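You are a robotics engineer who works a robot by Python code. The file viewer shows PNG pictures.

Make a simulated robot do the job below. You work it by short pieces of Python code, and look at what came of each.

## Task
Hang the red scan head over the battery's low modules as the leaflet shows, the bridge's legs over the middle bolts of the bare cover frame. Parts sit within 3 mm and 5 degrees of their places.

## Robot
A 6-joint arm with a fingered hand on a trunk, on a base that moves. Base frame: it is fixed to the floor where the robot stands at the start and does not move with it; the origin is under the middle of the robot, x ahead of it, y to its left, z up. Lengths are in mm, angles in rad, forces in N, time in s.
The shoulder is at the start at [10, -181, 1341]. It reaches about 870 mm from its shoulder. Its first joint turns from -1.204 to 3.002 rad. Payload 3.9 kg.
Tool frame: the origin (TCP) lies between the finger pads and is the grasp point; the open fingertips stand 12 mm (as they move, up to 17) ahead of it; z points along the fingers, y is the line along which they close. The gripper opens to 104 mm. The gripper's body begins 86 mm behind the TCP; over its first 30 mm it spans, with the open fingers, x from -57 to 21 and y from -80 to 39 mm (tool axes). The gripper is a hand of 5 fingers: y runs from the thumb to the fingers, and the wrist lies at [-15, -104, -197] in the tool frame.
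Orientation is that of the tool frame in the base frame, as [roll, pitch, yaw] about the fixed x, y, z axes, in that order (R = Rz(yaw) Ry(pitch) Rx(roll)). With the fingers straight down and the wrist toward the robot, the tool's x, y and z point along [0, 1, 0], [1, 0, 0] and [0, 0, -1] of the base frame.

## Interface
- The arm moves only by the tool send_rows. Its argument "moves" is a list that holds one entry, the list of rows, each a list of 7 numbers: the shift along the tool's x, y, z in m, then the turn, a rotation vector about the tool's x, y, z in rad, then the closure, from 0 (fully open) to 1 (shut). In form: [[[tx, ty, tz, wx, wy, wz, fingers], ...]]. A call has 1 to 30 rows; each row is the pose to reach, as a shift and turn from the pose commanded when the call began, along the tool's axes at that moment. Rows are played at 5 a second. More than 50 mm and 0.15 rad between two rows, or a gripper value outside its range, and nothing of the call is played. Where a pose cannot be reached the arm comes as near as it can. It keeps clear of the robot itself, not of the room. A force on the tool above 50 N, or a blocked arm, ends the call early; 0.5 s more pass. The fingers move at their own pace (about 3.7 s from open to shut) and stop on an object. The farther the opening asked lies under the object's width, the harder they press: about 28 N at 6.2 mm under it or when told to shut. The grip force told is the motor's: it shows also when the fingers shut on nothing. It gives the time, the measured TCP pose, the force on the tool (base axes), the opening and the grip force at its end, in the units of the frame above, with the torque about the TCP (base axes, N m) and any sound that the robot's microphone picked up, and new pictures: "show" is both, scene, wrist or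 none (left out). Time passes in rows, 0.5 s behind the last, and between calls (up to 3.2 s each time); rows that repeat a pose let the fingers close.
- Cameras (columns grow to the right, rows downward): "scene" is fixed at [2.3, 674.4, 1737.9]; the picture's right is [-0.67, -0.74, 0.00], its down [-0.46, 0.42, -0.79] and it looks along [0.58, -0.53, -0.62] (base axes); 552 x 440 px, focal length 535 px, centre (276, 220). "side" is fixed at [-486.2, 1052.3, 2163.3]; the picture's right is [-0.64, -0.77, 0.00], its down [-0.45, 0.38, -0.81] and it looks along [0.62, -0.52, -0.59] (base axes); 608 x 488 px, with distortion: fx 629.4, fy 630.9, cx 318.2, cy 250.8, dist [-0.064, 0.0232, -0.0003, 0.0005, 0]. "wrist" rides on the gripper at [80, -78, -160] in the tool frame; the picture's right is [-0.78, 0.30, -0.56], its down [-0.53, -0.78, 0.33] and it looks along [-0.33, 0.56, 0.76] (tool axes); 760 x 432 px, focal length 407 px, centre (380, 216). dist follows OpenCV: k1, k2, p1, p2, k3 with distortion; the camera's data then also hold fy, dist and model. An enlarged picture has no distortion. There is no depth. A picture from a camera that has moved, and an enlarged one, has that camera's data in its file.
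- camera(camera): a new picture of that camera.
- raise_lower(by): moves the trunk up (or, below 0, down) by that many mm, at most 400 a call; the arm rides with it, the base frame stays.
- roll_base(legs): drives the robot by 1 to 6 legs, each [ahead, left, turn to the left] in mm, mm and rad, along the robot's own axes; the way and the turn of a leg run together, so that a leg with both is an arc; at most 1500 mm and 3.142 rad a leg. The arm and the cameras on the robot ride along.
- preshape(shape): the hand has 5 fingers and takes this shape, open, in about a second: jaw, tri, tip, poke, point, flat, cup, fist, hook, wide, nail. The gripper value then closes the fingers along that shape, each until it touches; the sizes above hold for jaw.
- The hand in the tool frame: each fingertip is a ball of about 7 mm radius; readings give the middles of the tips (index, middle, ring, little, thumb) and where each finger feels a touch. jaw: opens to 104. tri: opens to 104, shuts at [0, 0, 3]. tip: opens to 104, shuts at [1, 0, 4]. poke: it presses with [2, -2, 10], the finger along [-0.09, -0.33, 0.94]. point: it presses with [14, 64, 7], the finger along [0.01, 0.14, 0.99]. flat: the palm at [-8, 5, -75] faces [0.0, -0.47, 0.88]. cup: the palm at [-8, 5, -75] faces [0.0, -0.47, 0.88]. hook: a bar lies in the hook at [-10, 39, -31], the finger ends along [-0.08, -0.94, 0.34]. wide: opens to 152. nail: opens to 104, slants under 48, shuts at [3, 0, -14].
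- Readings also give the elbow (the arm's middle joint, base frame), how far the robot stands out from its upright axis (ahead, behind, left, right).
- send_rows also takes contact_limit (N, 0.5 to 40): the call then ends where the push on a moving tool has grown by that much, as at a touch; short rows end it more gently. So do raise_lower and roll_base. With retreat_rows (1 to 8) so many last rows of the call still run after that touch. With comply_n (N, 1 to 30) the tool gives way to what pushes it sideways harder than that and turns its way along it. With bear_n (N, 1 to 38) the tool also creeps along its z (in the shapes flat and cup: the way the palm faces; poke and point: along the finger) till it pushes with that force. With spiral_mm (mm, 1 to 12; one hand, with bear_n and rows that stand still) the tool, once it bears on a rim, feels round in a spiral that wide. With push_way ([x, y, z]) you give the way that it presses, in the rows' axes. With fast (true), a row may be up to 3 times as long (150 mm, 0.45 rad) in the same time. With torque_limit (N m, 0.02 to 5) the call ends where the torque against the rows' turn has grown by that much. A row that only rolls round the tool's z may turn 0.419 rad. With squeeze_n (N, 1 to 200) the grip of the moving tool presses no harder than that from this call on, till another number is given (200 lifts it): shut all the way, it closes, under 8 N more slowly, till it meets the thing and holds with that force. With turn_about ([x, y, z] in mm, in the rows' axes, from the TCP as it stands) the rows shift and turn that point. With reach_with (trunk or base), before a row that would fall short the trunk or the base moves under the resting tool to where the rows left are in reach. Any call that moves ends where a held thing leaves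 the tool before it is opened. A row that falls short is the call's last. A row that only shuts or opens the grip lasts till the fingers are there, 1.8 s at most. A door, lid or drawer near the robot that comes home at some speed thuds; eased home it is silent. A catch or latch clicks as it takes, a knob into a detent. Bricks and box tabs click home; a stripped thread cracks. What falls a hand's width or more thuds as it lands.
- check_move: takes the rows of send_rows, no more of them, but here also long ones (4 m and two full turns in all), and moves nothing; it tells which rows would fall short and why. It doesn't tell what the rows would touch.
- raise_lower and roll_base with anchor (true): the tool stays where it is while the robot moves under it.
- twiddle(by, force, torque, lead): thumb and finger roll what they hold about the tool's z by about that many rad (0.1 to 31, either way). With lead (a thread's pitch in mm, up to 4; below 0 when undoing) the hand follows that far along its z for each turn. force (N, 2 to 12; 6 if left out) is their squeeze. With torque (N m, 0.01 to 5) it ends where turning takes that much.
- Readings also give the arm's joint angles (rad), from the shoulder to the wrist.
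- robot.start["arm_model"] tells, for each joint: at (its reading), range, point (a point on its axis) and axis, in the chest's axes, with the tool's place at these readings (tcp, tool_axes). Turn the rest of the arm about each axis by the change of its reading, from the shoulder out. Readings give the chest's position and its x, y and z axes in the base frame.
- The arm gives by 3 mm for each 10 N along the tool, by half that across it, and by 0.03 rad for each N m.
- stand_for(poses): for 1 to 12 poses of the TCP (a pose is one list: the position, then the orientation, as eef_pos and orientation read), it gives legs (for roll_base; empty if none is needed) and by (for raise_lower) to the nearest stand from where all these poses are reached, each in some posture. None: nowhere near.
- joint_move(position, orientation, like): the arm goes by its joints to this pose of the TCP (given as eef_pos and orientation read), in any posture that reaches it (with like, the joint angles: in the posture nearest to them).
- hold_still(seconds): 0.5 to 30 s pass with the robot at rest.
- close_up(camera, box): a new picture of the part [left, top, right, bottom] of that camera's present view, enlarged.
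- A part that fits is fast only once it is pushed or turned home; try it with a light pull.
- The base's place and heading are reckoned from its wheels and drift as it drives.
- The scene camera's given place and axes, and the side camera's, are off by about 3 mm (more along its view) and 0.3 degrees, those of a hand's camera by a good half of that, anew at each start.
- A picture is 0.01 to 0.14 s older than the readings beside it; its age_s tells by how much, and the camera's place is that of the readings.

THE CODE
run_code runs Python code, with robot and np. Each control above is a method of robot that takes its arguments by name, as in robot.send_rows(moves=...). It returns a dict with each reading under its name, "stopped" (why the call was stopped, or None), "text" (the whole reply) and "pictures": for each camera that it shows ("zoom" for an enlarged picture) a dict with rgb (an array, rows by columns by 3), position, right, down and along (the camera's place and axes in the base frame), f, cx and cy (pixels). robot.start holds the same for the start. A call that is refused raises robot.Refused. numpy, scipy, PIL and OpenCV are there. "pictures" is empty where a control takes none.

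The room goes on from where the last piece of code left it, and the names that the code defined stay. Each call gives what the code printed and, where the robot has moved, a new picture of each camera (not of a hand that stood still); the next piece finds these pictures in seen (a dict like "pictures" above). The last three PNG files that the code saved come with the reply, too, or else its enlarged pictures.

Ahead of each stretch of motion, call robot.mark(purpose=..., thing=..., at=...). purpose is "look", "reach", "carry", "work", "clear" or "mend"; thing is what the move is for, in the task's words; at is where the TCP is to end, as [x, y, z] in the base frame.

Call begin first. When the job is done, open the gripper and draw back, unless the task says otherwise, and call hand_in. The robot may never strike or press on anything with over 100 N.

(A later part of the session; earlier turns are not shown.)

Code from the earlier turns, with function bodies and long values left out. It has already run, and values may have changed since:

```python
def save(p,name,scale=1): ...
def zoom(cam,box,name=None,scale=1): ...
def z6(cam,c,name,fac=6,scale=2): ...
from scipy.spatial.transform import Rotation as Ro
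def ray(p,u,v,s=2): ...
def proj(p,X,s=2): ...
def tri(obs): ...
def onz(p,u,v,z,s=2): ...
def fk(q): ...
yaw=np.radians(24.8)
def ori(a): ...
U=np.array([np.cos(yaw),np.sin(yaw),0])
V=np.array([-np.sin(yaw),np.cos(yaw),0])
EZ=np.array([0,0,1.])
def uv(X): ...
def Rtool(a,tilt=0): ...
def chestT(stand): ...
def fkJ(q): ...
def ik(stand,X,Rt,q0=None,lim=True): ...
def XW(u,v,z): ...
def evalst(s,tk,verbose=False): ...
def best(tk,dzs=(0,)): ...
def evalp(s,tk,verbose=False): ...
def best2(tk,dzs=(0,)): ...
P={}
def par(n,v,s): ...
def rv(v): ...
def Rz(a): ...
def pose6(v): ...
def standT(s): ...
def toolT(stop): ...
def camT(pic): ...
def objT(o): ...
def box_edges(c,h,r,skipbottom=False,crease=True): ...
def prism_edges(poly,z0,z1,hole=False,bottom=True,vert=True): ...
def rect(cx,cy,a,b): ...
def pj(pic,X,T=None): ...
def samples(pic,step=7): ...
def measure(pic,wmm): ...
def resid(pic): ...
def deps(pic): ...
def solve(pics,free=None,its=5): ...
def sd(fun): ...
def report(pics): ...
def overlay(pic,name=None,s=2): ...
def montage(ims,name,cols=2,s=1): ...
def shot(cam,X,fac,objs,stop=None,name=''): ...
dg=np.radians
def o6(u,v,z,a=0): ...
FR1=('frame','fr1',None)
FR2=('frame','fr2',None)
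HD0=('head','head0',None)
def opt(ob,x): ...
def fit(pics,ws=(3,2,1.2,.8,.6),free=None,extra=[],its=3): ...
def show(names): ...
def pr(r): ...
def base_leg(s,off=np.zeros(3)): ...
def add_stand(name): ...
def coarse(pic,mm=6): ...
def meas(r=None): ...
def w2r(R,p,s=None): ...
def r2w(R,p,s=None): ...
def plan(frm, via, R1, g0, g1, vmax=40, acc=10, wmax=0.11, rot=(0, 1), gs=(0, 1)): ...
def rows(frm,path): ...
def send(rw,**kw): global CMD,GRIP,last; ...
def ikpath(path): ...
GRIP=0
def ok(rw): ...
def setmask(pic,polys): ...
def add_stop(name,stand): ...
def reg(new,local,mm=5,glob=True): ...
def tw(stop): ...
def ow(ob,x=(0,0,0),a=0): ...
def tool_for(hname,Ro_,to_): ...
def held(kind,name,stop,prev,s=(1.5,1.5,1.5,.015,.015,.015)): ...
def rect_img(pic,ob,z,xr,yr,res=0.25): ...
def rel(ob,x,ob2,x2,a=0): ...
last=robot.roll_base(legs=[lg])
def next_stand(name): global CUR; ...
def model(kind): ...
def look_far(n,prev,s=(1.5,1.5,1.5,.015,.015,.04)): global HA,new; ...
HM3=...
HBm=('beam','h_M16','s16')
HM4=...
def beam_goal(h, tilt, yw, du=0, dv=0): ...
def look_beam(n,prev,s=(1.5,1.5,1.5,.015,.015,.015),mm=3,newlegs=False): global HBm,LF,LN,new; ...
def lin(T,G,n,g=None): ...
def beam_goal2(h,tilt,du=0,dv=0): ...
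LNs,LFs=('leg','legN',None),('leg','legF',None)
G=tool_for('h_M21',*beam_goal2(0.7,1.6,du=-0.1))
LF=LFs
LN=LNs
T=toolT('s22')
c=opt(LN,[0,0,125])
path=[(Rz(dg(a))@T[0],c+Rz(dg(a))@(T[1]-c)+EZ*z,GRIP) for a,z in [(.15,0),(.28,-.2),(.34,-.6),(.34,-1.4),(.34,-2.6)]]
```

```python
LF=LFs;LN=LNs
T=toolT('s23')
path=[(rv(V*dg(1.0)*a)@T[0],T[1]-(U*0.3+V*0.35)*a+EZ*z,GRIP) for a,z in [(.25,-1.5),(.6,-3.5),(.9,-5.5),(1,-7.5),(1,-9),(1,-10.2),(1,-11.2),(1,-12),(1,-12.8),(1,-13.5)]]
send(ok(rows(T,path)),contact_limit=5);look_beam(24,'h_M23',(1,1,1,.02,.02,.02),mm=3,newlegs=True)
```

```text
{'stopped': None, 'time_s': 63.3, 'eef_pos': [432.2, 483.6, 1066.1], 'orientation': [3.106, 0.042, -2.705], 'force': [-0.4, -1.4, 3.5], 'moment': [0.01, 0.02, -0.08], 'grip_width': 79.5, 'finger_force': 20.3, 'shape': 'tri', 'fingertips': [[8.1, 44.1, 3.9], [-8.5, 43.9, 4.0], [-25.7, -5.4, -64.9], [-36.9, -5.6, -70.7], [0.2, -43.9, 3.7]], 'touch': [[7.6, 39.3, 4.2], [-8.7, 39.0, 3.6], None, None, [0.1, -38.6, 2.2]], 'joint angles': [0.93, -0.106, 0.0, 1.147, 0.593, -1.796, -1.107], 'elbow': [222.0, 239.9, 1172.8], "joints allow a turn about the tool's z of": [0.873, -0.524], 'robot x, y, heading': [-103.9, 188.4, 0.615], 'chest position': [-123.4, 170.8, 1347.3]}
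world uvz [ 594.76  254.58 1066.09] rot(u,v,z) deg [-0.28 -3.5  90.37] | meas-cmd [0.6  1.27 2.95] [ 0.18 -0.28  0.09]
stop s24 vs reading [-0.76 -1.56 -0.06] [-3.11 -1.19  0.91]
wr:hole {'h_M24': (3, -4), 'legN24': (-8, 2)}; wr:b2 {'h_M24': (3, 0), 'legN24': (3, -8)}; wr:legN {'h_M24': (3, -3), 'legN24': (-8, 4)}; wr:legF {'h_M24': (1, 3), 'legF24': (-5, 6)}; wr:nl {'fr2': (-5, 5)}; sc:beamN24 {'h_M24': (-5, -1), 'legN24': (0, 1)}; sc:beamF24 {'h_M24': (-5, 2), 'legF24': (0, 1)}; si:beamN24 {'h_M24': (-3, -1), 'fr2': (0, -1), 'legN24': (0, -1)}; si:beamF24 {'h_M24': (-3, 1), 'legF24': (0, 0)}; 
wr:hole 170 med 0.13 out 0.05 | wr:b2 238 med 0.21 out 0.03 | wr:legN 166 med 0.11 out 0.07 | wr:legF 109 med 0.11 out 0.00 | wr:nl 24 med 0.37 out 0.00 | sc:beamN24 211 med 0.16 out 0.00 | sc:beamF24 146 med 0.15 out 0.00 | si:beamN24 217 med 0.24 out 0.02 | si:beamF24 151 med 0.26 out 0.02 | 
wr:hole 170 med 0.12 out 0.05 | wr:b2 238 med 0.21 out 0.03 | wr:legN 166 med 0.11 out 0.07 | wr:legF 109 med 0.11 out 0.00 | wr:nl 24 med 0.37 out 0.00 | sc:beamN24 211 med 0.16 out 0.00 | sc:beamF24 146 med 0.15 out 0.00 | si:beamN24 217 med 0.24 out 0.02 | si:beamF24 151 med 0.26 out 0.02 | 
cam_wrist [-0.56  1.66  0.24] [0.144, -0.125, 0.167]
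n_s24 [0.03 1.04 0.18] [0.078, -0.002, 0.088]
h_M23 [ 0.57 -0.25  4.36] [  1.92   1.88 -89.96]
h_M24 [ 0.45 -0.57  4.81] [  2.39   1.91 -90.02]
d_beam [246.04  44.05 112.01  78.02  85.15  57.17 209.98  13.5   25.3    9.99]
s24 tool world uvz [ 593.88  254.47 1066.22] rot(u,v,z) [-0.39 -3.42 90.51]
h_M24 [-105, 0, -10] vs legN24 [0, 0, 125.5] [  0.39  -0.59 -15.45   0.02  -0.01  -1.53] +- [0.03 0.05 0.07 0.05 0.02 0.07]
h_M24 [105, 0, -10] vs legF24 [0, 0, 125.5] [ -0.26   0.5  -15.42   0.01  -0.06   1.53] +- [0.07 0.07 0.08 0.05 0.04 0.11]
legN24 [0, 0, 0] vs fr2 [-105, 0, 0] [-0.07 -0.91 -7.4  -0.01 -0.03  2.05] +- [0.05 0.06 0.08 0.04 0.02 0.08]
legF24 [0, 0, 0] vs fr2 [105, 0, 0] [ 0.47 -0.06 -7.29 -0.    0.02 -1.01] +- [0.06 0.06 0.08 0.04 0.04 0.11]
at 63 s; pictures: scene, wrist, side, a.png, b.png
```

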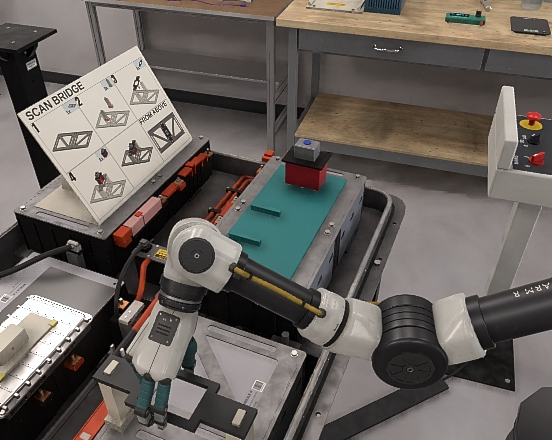

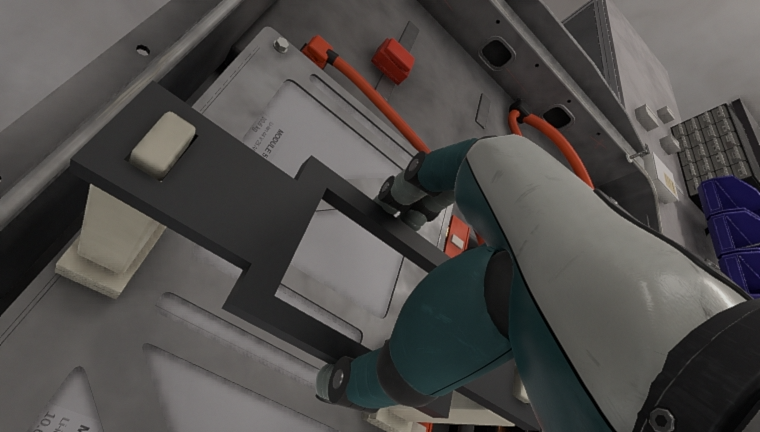

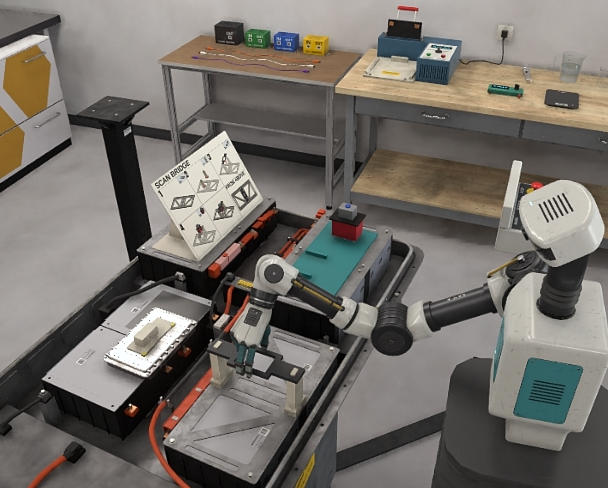

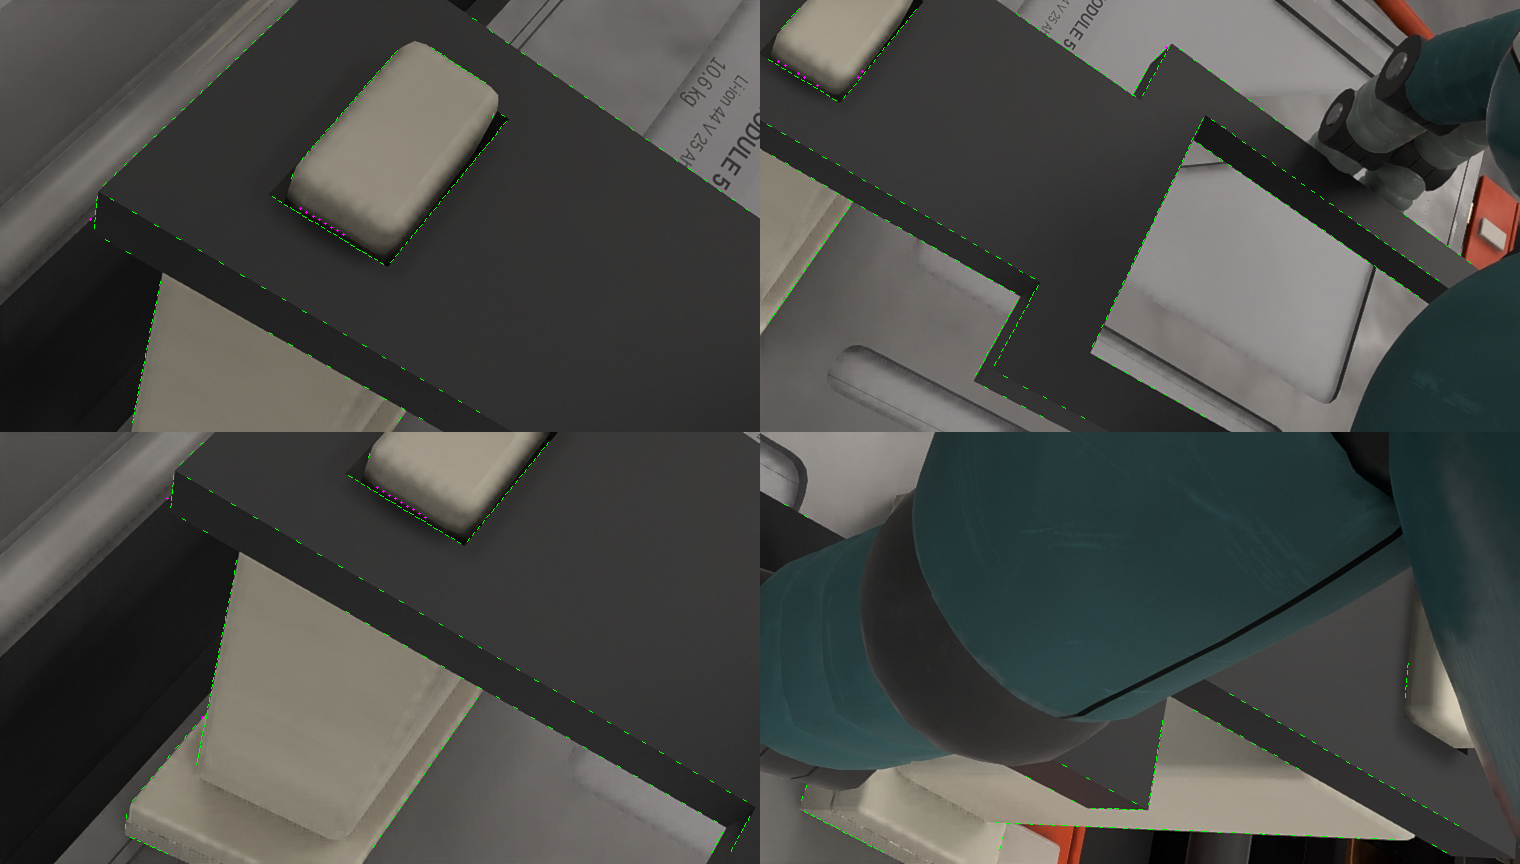

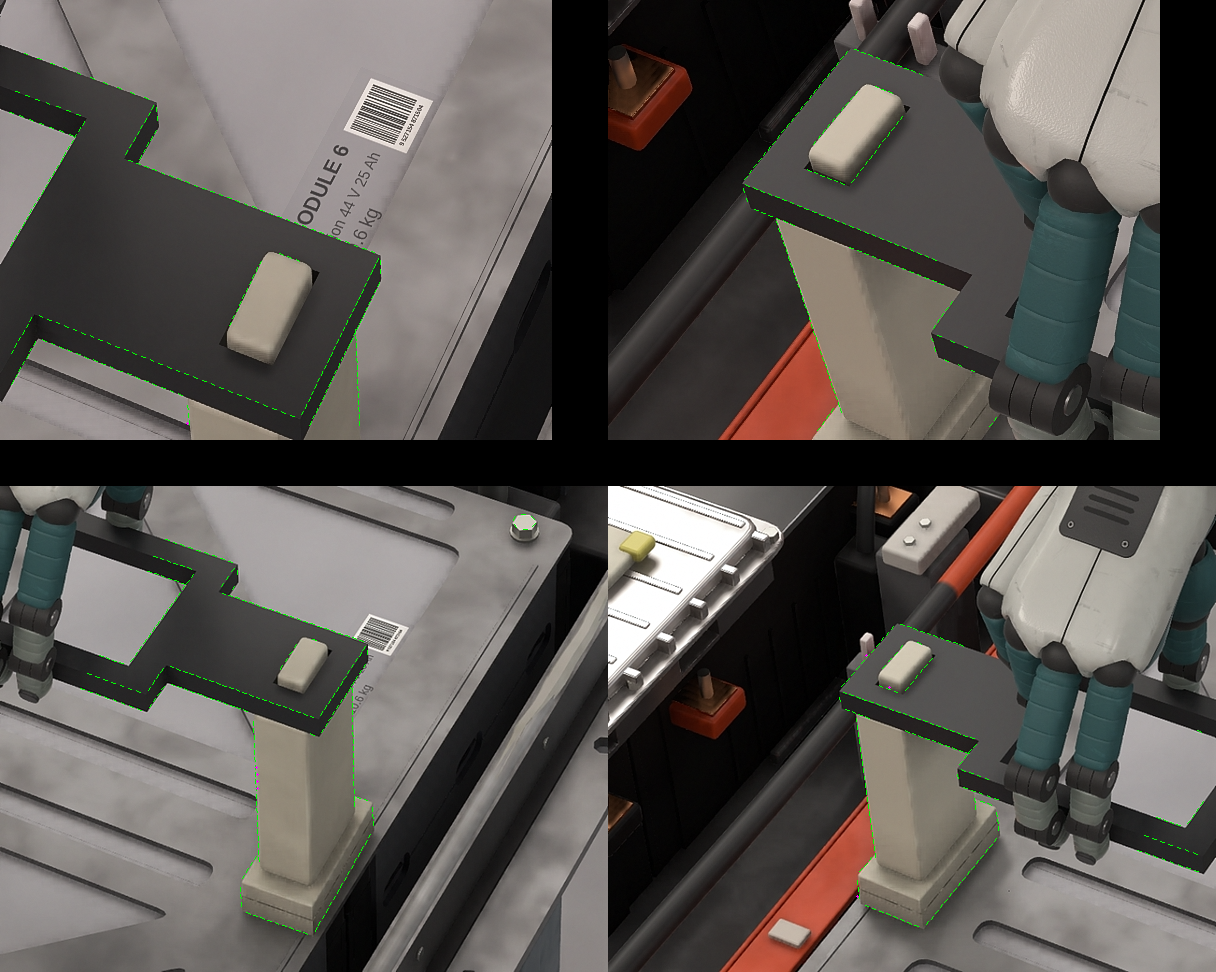

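```python
hp=opt(HD0,[0,0,95]);bc=opt(HBm,[0,0,0]);print(uv(hp),uv(bc))
for a in [0,np.pi/2]:
    tk={'h':(hp,a),'hhi':(hp+[0,0,45],a),'phi':(bc+[0,0,95+22],a),'plo':(bc+[0,0,29],a),'mid':((hp+bc)/2*[1,1,0]+[0,0,1185],a),'mid2':((hp*.2+bc*.8)*[1,1,0]+[0,0,1190],a)}
    print(a);best2(tk,(6,));best2(tk,(14,))
```

```text
[ 627.06 -382.81 1121.11] [ 594.24  254.77 1071.07]
0
0.68 [-99.35  28.41   0.43   6.  ]
   h [ 0.7   0.98  0.    1.09  0.75 -1.31  0.01] 0.0 lim 0.7 sv 42
   hhi [ 0.81  0.98  0.    1.08  0.71 -1.41 -0.02] 0.0 lim 0.6 sv 41
   phi [ 1.33 -0.3   0.    0.54 -0.48 -1.37  0.68] 0.0 lim 0.1 sv 41
   plo [ 1.19 -0.3   0.    0.51 -0.53 -1.22  0.74] 0.0 lim 0.11 sv 41
   mid [ 0.91  0.29  0.    1.44  0.02 -1.75  0.27] 0.0 lim 0.26 sv 95
   mid2 [ 1.08 -0.13  0.    1.1  -0.37 -1.61  0.41] 0.0 lim 0.27 sv 91
0.68 [-99.34  29.86   0.43  14.  ]
   h [ 0.68  0.98  0.    1.08  0.76 -1.29  0.  ] 0.0 lim 0.72 sv 43
   hhi [ 0.8   0.98  0.    1.08  0.72 -1.39 -0.02] 0.0 lim 0.62 sv 41
   phi [ 1.31 -0.3   0.    0.55 -0.49 -1.36  0.68] 0.0 lim 0.1 sv 43
   plo [ 1.18 -0.29  0.    0.51 -0.53 -1.21  0.74] 0.0 lim 0.11 sv 41
   mid [ 0.89  0.29  0.    1.44  0.03 -1.73  0.27] 0.0 lim 0.28 sv 95
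   mid2 [ 1.07 -0.13  0.    1.11 -0.37 -1.6   0.41] 0.0 lim 0.27 sv 92
1.5707963267948966
0.4 [-25.77 -78.2    0.62   6.  ]
   h [ 0.53  1.27  0.    1.01  1.7  -1.78 -1.34] 0.0 lim 0.23 sv 24
   hhi [ 0.67  1.27  0.    1.02  1.65 -1.88 -1.28] 0.0 lim 0.12 sv 24
   phi [ 1.41 -0.09  0.    0.55  0.47 -1.52 -0.79] 0.0 lim 0.31 sv 25
   plo [ 1.28 -0.09  0.    0.53  0.47 -1.39 -0.86] 0.0 lim 0.31 sv 24
   mid [ 0.86  0.63  0.    1.54  1.18 -1.95 -0.64] 0.0 lim 0.06 sv 72
   mid2 [ 1.1   0.12  0.    1.22  0.64 -1.89 -0.71] 0.0 lim 0.12 sv 80
0.42 [-21.86 -76.54   0.6   14.  ]
   h [ 0.53  1.25  0.    1.03  1.69 -1.77 -1.34] 0.0 lim 0.24 sv 26
   hhi [ 0.65  1.26  0.    1.04  1.65 -1.87 -1.28] 0.0 lim 0.14 sv 25
   phi [ 1.38 -0.11  0.    0.59  0.46 -1.52 -0.79] 0.0 lim 0.3 sv 29
   plo [ 1.26 -0.11  0.    0.55  0.46 -1.38 -0.87] 0.0 lim 0.3 sv 25
   mid [ 0.84  0.61  0.    1.55  1.17 -1.94 -0.65] 0.0 lim 0.06 sv 73
   mid2 [ 1.08  0.1   0.    1.23  0.63 -1.88 -0.72] 0.0 lim 0.12 sv 81
at 63 s; pictures: none, as the robot has not moved
```

```python
robot.mark(purpose='clear',thing="the bridge's beam",at=(np.array(last['eef_pos'])+[0,0,62]).round(1).tolist())
T=toolT('s24')
send(rows(T,[(T[0],T[1]+EZ*1.5,0.0),(T[0],T[1]+EZ*1.5,0.0),(T[0],T[1]+EZ*1.5,0.0)]))
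assert last['grip_width']>92
T=(T[0],T[1]);R1=Rtool(yaw+dg(84))
path=plan(T,[T[1]+[0,0,62]],R1,0,0,vmax=22,acc=7,rot=(0.45,1))
send(ok(rows(T,path)))
f25=add_stop('s25','2')
R,t=objT(HBm);par('beam1',np.r_[t,0,0,yaw+dg(0.5)],[2,2,.5,.002,.002,.02]);BM1=('beam','beam1',None)
par('legN1',P[LN[1]],[.5,.5,.1,.001,.001,.02]);LN=('leg','legN1',None);par('legF1',P[LF[1]],[.5,.5,.1,.001,.001,.02]);LF=('leg','legF1',None)
obs=[FR2,LN,LF,BM1]
new=[shot('wrist',X,f,obs,'s25',nm) for nm,X,f in [('hole',opt(BM1,[-95,-3,-20]),2.8),('b2',opt(BM1,[-25,0,0]),2.6),('nl',opt(FR2,[-105,217,0]),6)]]
for p in new: setmask(p,HM3)
new+=[shot('side',opt(L,[0,0,70]),6,obs,None,'br25') for L in (LN,LF)]
reg(new,['n_s25','beam1','legN1','legF1'],mm=3);tw('s25')
rel(BM1,[0,0,0],FR2,[0,0,0]);rel(LN,[0,0,0],FR2,[-105,0,0]);rel(LF,[0,0,0],FR2,[105,0,0])
montage([overlay(p,s=1) for p in new[:2]+new[-2:]],'a.png')
tk={'h':(hp,0),'hhi':(hp+[0,0,45],0),'phi':(bc+[0,0,95+22],0),'plo':(bc+[0,0,29],0)}
for s in [(-92,36,0.43,6),(-85,30,0.44,6)]: evalp(s,tk,True)
```

```text
{'stopped': None, 'time_s': 64.4, 'eef_pos': [432.4, 484.4, 1065.9], 'orientation': [3.11, 0.042, -2.704], 'force': [-0.2, 0.4, 0.9], 'mean force': [0.11, -0.08, 0.08], 'moment': [0.0, -0.02, -0.01], 'grip_width': 98.4, 'finger_force': 0.1, 'shape': 'tri', 'fingertips': [[9.4, 57.3, 4.5], [-8.6, 59.1, 4.1], [-25.1, -7.1, -60.0], [-37.1, -7.5, -67.1], [-1.2, -57.7, 2.2]], 'joint angles': [0.929, -0.106, 0.0, 1.147, 0.593, -1.798, -1.108], 'elbow': [222.0, 239.9, 1172.8], "joints allow a turn about the tool's z of": [0.873, -0.524], 'robot x, y, heading': [-103.9, 188.4, 0.615], 'chest position': [-123.0, 171.2, 1347.3]}
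world uvz [ 595.28  255.28 1065.9 ] rot(u,v,z) deg [-0.46 -3.32 90.42] | meas-cmd [1.11 1.91 1.25] [-0.05 -0.28  0.14]
{'stopped': None, 'time_s': 66.6, 'eef_pos': [432.7, 483.1, 1127.2], 'orientation': [-3.141, -0.008, -2.816], 'force': [-1.2, -0.4, -0.2], 'moment': [0.01, 0.03, 0.02], 'grip_width': 101.3, 'finger_force': 0.0, 'shape': 'tri', 'fingertips': [[9.4, 57.3, 4.5], [-8.6, 59.1, 4.1], [-25.0, -7.3, -56.5], [-36.3, -7.7, -62.2], [0.5, -58.7, 1.4]], 'joint angles': [1.012, -0.124, 0.0, 1.197, 0.56, -1.894, -0.913], 'elbow': [229.7, 247.9, 1200.9], "joints allow a turn about the tool's z of": [0.873, -0.524], 'robot x, y, heading': [-103.9, 188.4, 0.615], 'chest position': [-122.9, 171.3, 1347.3]}
world uvz [ 595.01  253.98 1127.2 ] rot(u,v,z) deg [ 0.35  0.36 83.99] | meas-cmd [0.51 0.54 0.55] [0.07 0.16 0.22]
stop s25 vs reading [-1.61 -0.   -0.83] [ 0.63 -1.59  2.1 ]
wr:hole {'beam1': (0, -1), 'legN1': (1, -1)}; wr:b2 {'legF1': (0, -1), 'beam1': (-1, -1)}; wr:nl {'fr2': (-1, 3)}; si:br25 {'beam1': (0, 0), 'fr2': (-1, -1), 'legN1': (0, 0)}; si:br25 {'legF1': (0, 0), 'fr2': (-3, 3), 'beam1': (-1, 0)}; 
wr:hole 239 med 0.16 out 0.02 | wr:b2 269 med 0.17 out 0.00 | wr:nl 24 med 0.54 out 0.00 | si:br25 291 med 0.21 out 0.00 | si:br25 299 med 0.17 out 0.04 | 
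wr:hole 239 med 0.16 out 0.02 | wr:b2 269 med 0.17 out 0.00 | wr:nl 24 med 0.54 out 0.00 | si:br25 291 med 0.21 out 0.00 | si:br25 299 med 0.17 out 0.04 | 
s25 tool world uvz [ 593.57  254.39 1127.21] rot(u,v,z) [ 0.29  0.33 84.12]
beam1 [0, 0, 0] vs fr2 [0, 0, 0] [  0.17  -0.4  112.84   0.05  -0.07   0.51] +- [0.06 0.08 0.1  0.05 0.03 0.02]
legN1 [0, 0, 0] vs fr2 [-105, 0, 0] [-0.16 -0.86 -7.38 -0.02 -0.05  2.16] +- [0.06 0.07 0.09 0.04 0.03 0.12]
legF1 [0, 0, 0] vs fr2 [105, 0, 0] [ 0.6  -0.1  -7.28 -0.01  0.   -1.02] +- [0.08 0.09 0.1  0.05 0.04 0.18]
   h [ 0.65  1.01  0.    1.12  0.79 -1.3   0.02] 0.0 lim 0.71 sv 41
   hhi [ 0.77  1.01  0.    1.11  0.75 -1.41 -0.  ] 0.0 lim 0.6 sv 40
   phi [ 1.27 -0.31  0.    0.66 -0.49 -1.42  0.64] 0.0 lim 0.09 sv 53
   plo [ 1.13 -0.3   0.    0.64 -0.54 -1.28  0.7 ] 0.0 lim 0.1 sv 53
   h [ 0.55  1.07  0.    1.21  0.86 -1.28  0.1 ] 0.0 lim 0.73 sv 40
   hhi [ 0.67  1.07  0.    1.2   0.83 -1.39  0.07] 0.0 lim 0.62 sv 38
   phi [ 1.25 -0.32  0.    0.7  -0.51 -1.45  0.65] 0.0 lim 0.09 sv 57
   plo [ 1.1  -0.31  0.    0.68 -0.55 -1.3   0.7 ] 0.0 lim 0.09 sv 57
at 67 s; pictures: scene, wrist, side, a.png
```

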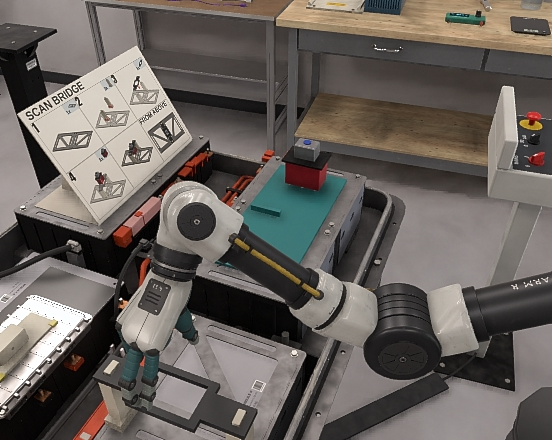

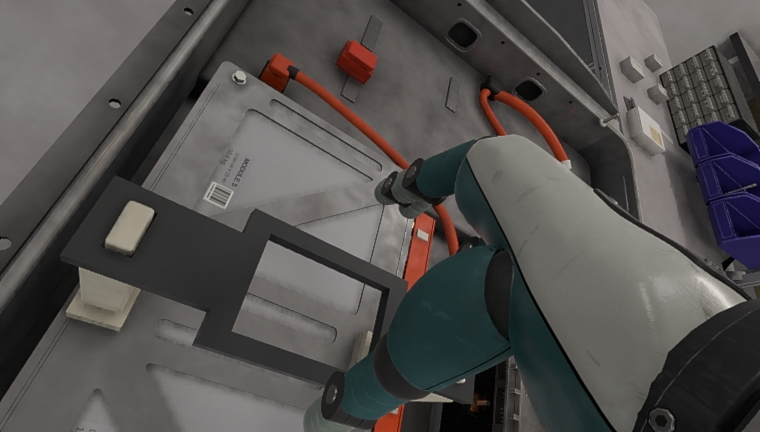

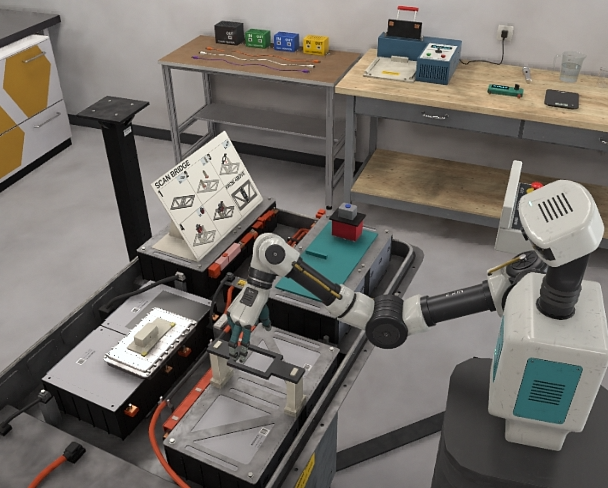

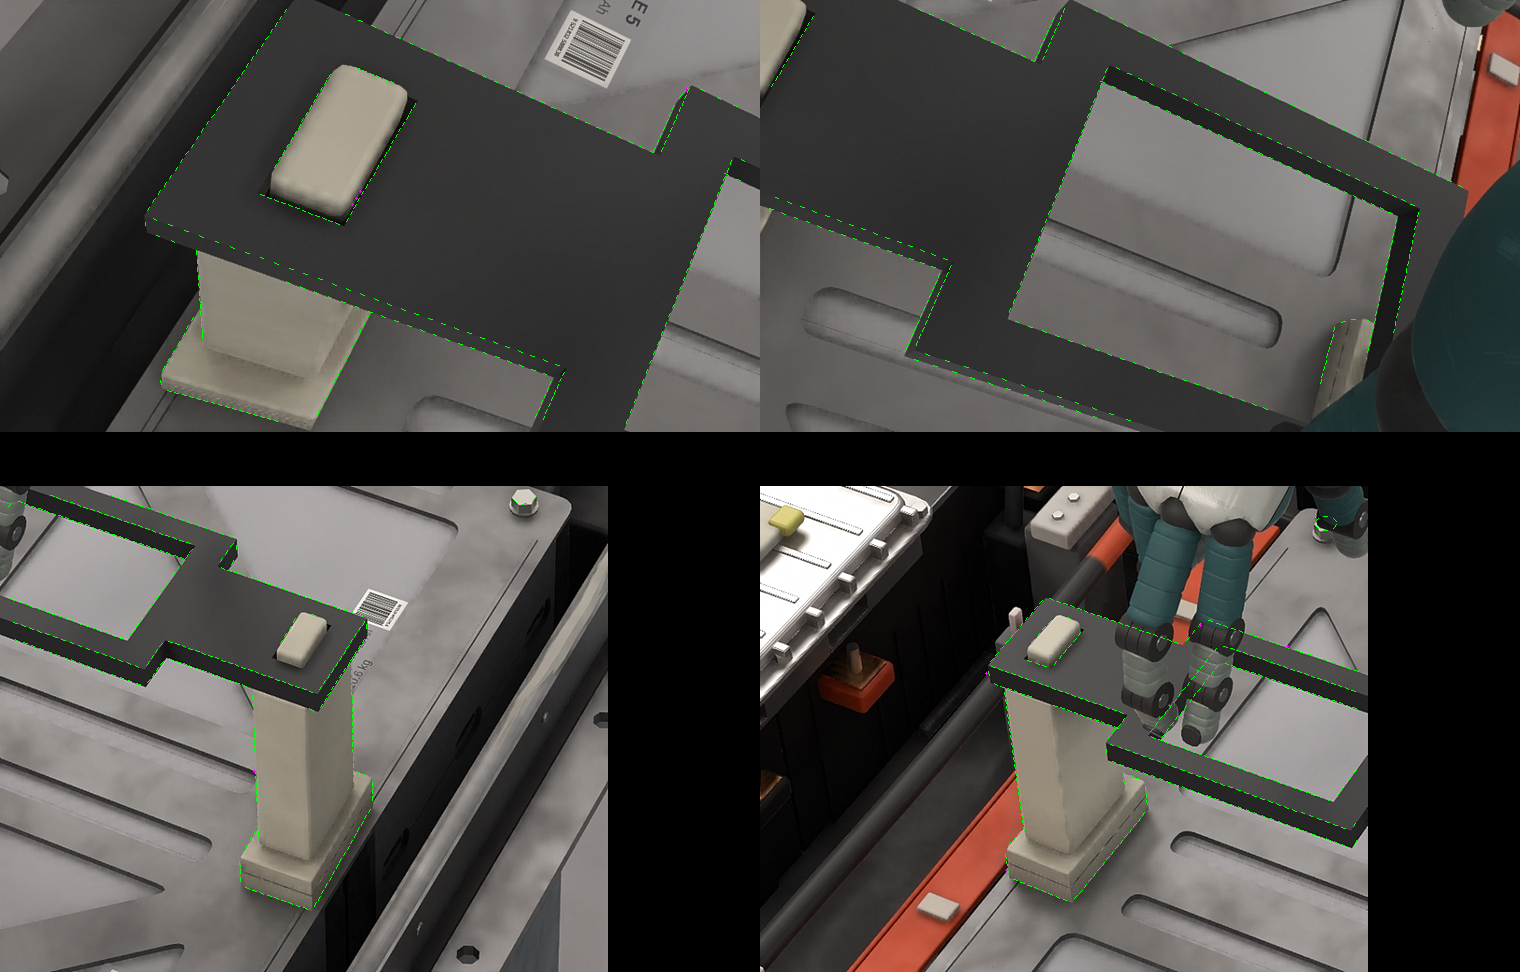

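```python
hp=opt(HD0,[0,0,94])
robot.mark(purpose='reach',thing="the red scan head",at=w2r(np.eye(3),hp)[1].round(1).tolist())
lg=base_leg((-93,36,0.428,6),off=-np.r_[P['st_2'][:2],0]);print(lg)
last=robot.roll_base(legs=[lg]);pr(last);CMD=meas()
next_stand('3');f26=add_stop('s26','3');tw('s26')
f26['objs']=[FR2,LN,LF,BM1];overlay(f26,'a.png')
```

```text
[-126.4, -143.2, 0.246]
{'stopped': None, 'time_s': 69.1, 'eef_pos': [349.0, 409.4, 1127.4], 'orientation': [3.141, -0.01, -2.577], 'force': [-1.1, -0.6, -0.6], 'moment': [0.0, -0.04, -0.01], 'grip_width': 101.3, 'finger_force': 0.0, 'shape': 'tri', 'fingertips': [[9.4, 57.3, 4.5], [-8.6, 59.1, 4.1], [-25.0, -7.3, -56.5], [-36.3, -7.7, -62.2], [0.5, -58.7, 1.4]], 'joint angles': [1.012, -0.124, 0.0, 1.197, 0.559, -1.892, -0.913], 'elbow': [205.3, 133.1, 1198.9], 'robot x, y, heading': [-98.9, -2.0, 0.858], 'chest position': [-115.4, -26.0, 1347.5]}
stop s26 vs reading [-1.97  0.25 -0.14] [-0.47 -1.83  1.59]
s26 tool world uvz [ 486.51  222.99 1127.26] rot(u,v,z) [ 0.33  0.46 97.77]
at 69 s; pictures: scene, wrist, side, a.png
```

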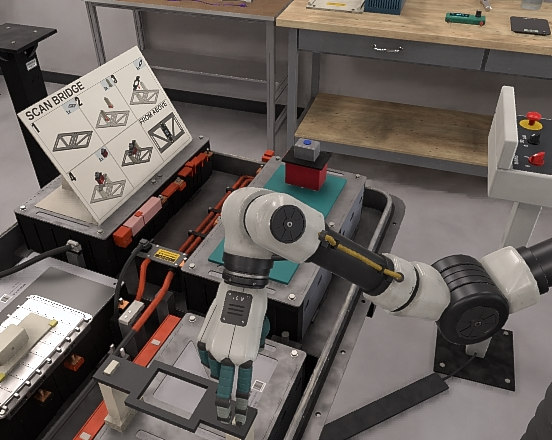

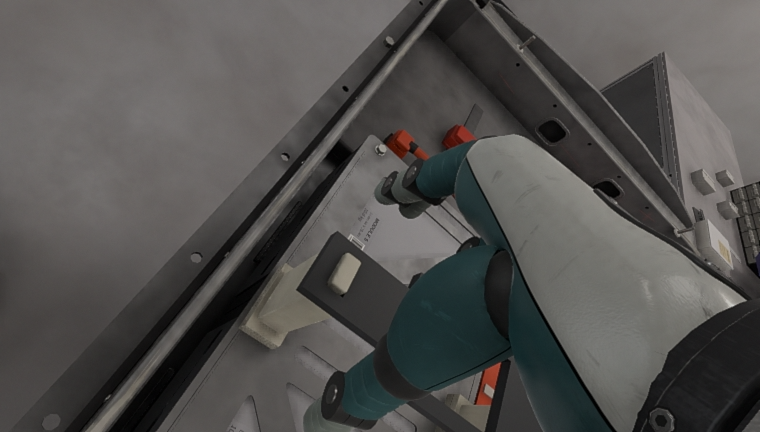

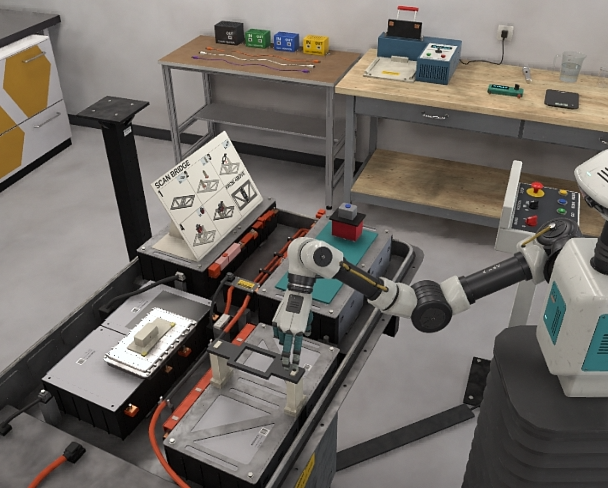

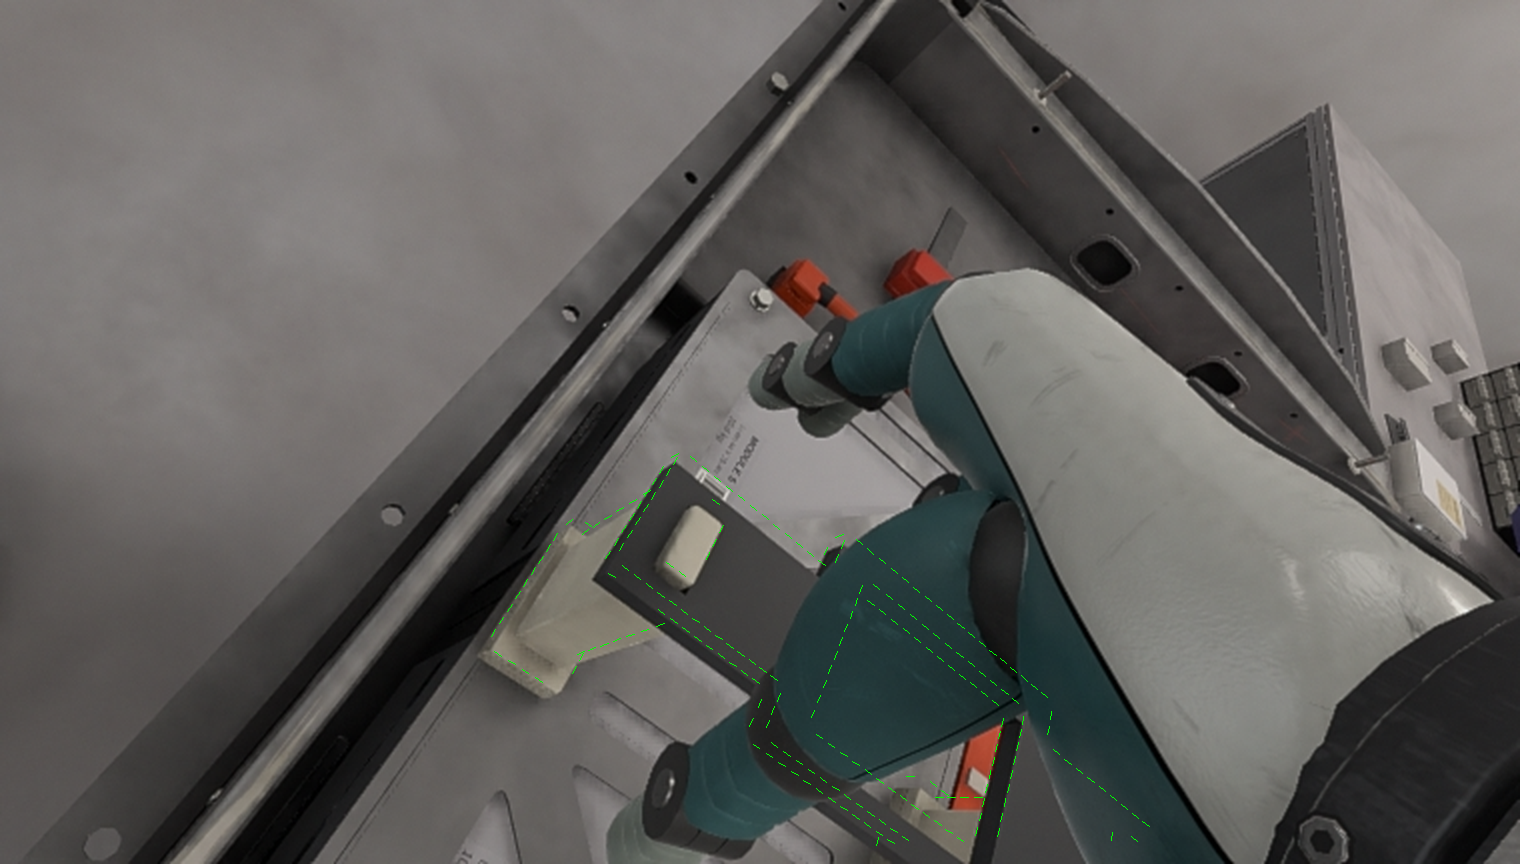

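```python
obs=[FR2,LN,LF,BM1]
new=[shot('wrist',X,f,obs,'s26',nm) for nm,X,f in [('leg',opt(LN,[0,0,85]),2.8),('nl',opt(FR2,[-105,217,0]),6)]]
for p in new: setmask(p,HM3)
reg(new,['n_s26','st_3'],mm=9);show(['st_3','n_s26']);tw('s26')
assert all(np.median(np.abs(resid(p)[0]))<1 for p in new)
T=toolT('s26');hp=opt(HD0,[0,0,94]);Rg=Rtool(P['head0'][5])
path=plan(T,[XW(560,20,1160),hp+V*25+[0,0,62],hp],Rg,0,0.22,vmax=40,acc=8,wmax=0.13,rot=(0,0.85),gs=(0,.6))
print(np.array([uv(p) for _,p,_ in path]).round().tolist())
ikpath([(*w2r(R,p),g) for R,p,g in path])
bc=opt(BM1,[0,0,0])
ok(rows(T,path[::2]+[(Rg,hp,0.3),(Rg,hp+[0,0,60],.3),(Rg,bc+[0,0,120],.3),(Rg,bc+[0,0,24],.3)]));print('reach ok')
```

```text
wr:leg {'beam1': (-13, 18), 'legN1': (-11, 15)}; wr:nl {'fr2': (-9, 17)}; 
wr:leg 221 med 0.24 out 0.03 | wr:nl 16 med 0.28 out 0.06 | 
wr:leg 221 med 0.18 out 0.03 | wr:nl 16 med 0.27 out 0.06 | 
st_3 [ 2.11 -1.53 -0.04] [0.0, -0.0, 0.395]
n_s26 [ 0.    0.02 -0.26] [0.071, -0.069, -0.0]
s26 tool world uvz [ 486.84  228.04 1126.97] rot(u,v,z) [ 0.28  0.36 98.03]
[[488.0, 225.0, 1127.0], [491.0, 217.0, 1129.0], [496.0, 203.0, 1131.0], [502.0, 183.0, 1134.0], [511.0, 158.0, 1138.0], [520.0, 128.0, 1142.0], [529.0, 99.0, 1146.0], [538.0, 69.0, 1149.0], [546.0, 40.0, 1153.0], [554.0, 10.0, 1156.0], [562.0, -20.0, 1159.0], [569.0, -50.0, 1162.0], [576.0, -81.0, 1165.0], [582.0, -111.0, 1167.0], [588.0, -141.0, 1169.0], [594.0, -172.0, 1171.0], [599.0, -202.0, 1172.0], [605.0, -233.0, 1173.0], [610.0, -264.0, 1171.0], [615.0, -294.0, 1168.0], [620.0, -324.0, 1162.0], [624.0, -349.0, 1153.0], [626.0, -367.0, 1142.0], [627.0, -377.0, 1131.0], [627.0, -382.0, 1123.0], [627.0, -383.0, 1120.0]]
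rows 26 limit margins [0.1  0.09 0.08 0.07 0.07 0.07 0.08 0.1  0.13 0.16 0.2  0.23 0.26 0.3  0.33 0.36 0.39 0.42 0.46 0.49 0.53 0.58 0.64 0.69 0.71 0.71] min sv 41
reach ok
at 69 s; pictures: scene, wrist, side, 322_zoom.png, 323_zoom.png
```

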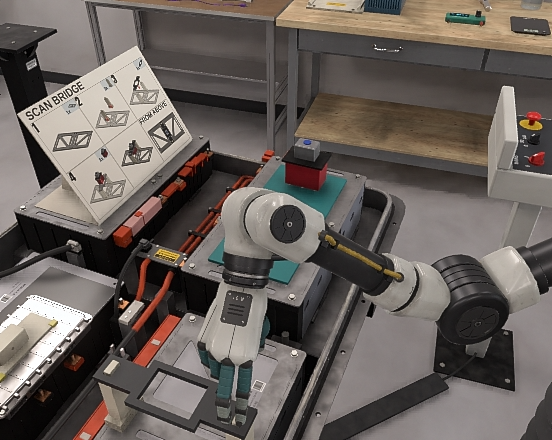

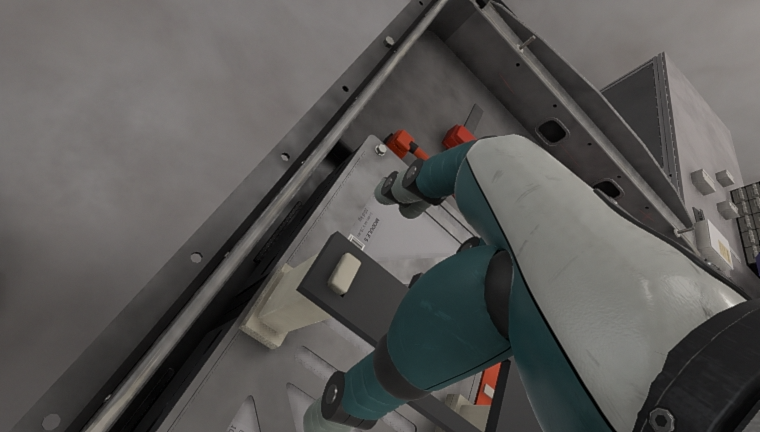

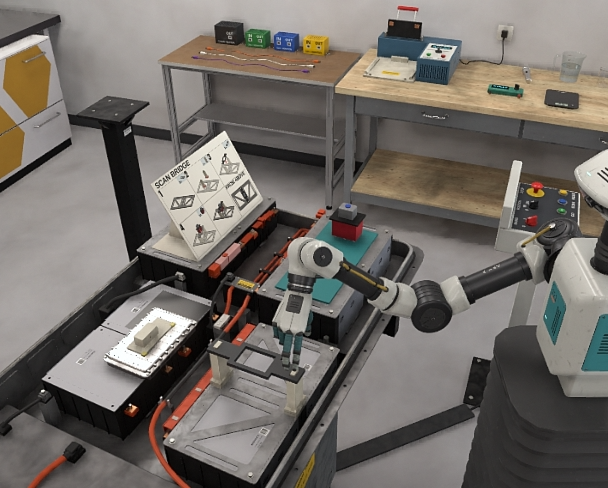

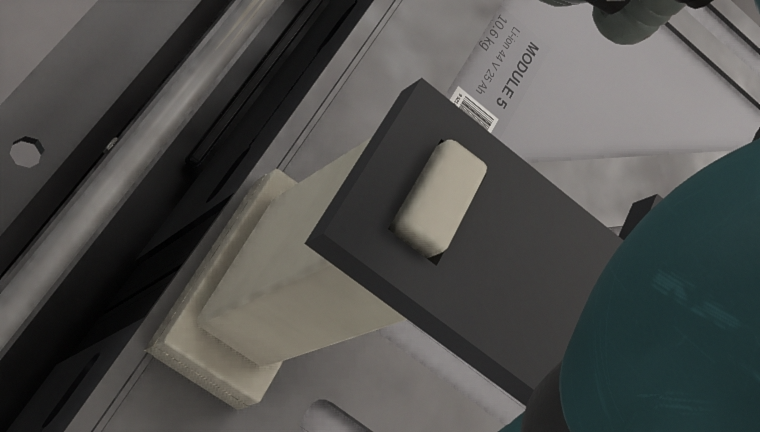

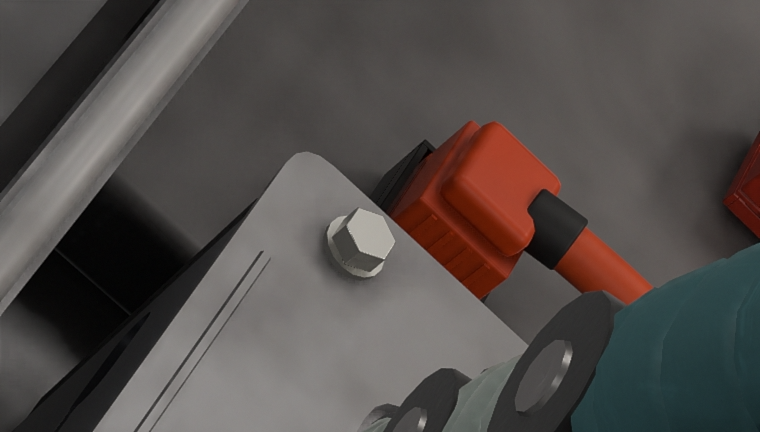

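```python
path=plan(T,[XW(560,20,1160),hp+V*5+[0,0,70],hp],Rg,0,0.22,vmax=40,acc=8,wmax=0.13,rot=(0,0.85),gs=(0,.6))
send(ok(rows(T,path)))
f27=add_stop('s27','3')
obs=[FR1,HD0]
new=[shot('wrist',X,f,obs,'s27',nm) for nm,X,f in [('head',opt(HD0,[0,10,55]),2),('n',opt(FR1,[-105,0,0]),6),('f',opt(FR1,[105,0,0]),6)]]
for p in new: setmask(p,HM4)
obs=[FR2,LN,LF,BM1]
new+=[shot(c,opt(BM1,[x,0,-20]),5,obs,None,'br27') for c in ('scene','side') for x in (-55,55)]
reg(new,['n_s27'],mm=6);show(['st_3','n_s26','n_s27','d_head','head0']);tw('s27');print(uv(opt(HD0,[0,0,94])))
montage([overlay(p,s=1) for p in new[:1]+new[2:5]],'a.png')
```

```text
{'stopped': None, 'time_s': 75.2, 'eef_pos': [730.0, -88.6, 1120.5], 'orientation': [-3.142, 0.002, 1.998], 'force': [0.3, -1.2, 0.0], 'moment': [-0.03, -0.01, 0.03], 'grip_width': 82.7, 'finger_force': 0.1, 'shape': 'tri', 'fingertips': [[7.9, 46.9, 3.9], [-8.6, 47.9, 4.2], [-25.3, -7.1, -55.4], [-36.3, -7.7, -62.2], [0.3, -49.3, 2.4]], 'joint angles': [0.651, 1.007, 0.0, 1.147, 0.778, -1.311, 0.04], 'elbow': [341.0, -197.8, 1224.4], "joints allow a turn about the tool's z of": [1.396, -0.524], 'robot x, y, heading': [-98.9, -1.9, 0.858], 'chest position': [-114.5, -28.5, 1347.7]}
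world uvz [ 629.71 -383.95 1120.46] rot(u,v,z) deg [-0.11 -0.02  0.07] | meas-cmd [1.95 0.12 0.72] [-0.15 -0.2   0.18]
stop s27 vs reading [-2.18 -0.37 -0.31] [-3.13  2.18  0.9 ]
wr:head {'head0': (2, 1), 'fr1': (0, 1)}; wr:n None; wr:f {'fr1': (4, 10)}; sc:br27 {'beam1': (0, 0), 'legN1': (0, -1)}; sc:br27 {'legF1': (0, 0), 'beam1': (0, 0)}; si:br27 {'legF1': (0, 0), 'fr2': (-1, -1), 'beam1': (0, 0), 'legN1': (0, 0)}; si:br27 {'legF1': (0, 0), 'fr2': (-8, -8), 'beam1': (0, 0), 'legN1': (0, 3)}; 
wr:head 144 med 0.40 out 0.02 | wr:f 76 med 0.39 out 0.04 | sc:br27 335 med 0.44 out 0.00 | sc:br27 401 med 0.28 out 0.00 | si:br27 398 med 0.18 out 0.01 | si:br27 372 med 0.16 out 0.02 | 
wr:head 144 med 0.29 out 0.01 | wr:f 76 med 0.39 out 0.04 | sc:br27 335 med 0.14 out 0.00 | sc:br27 401 med 0.15 out 0.00 | si:br27 398 med 0.17 out 0.01 | si:br27 372 med 0.12 out 0.02 | 
st_3 [ 1.93 -1.06  0.02] [0.0, -0.002, 0.378]
n_s26 [ 0.19 -0.36 -0.38] [0.08, -0.048, 0.024]
n_s27 [-0.19  0.38  0.52] [0.104, -0.059, -0.053]
d_head [ 84.01  55.95   4.    65.39  97.65  69.69  72.    49.01  36.88 106.76   2.54   1.75   2.35]
head0 [ 627.06 -382.8  1026.08] tilt(u,v) [0. 0.] yaw -0.02
s27 tool world uvz [ 627.43 -382.67 1120.76] rot(u,v,z) [-0.16  0.07  0.05]
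[ 627.06 -382.8  1120.08]
at 75 s; pictures: scene, wrist, side, a.png
```

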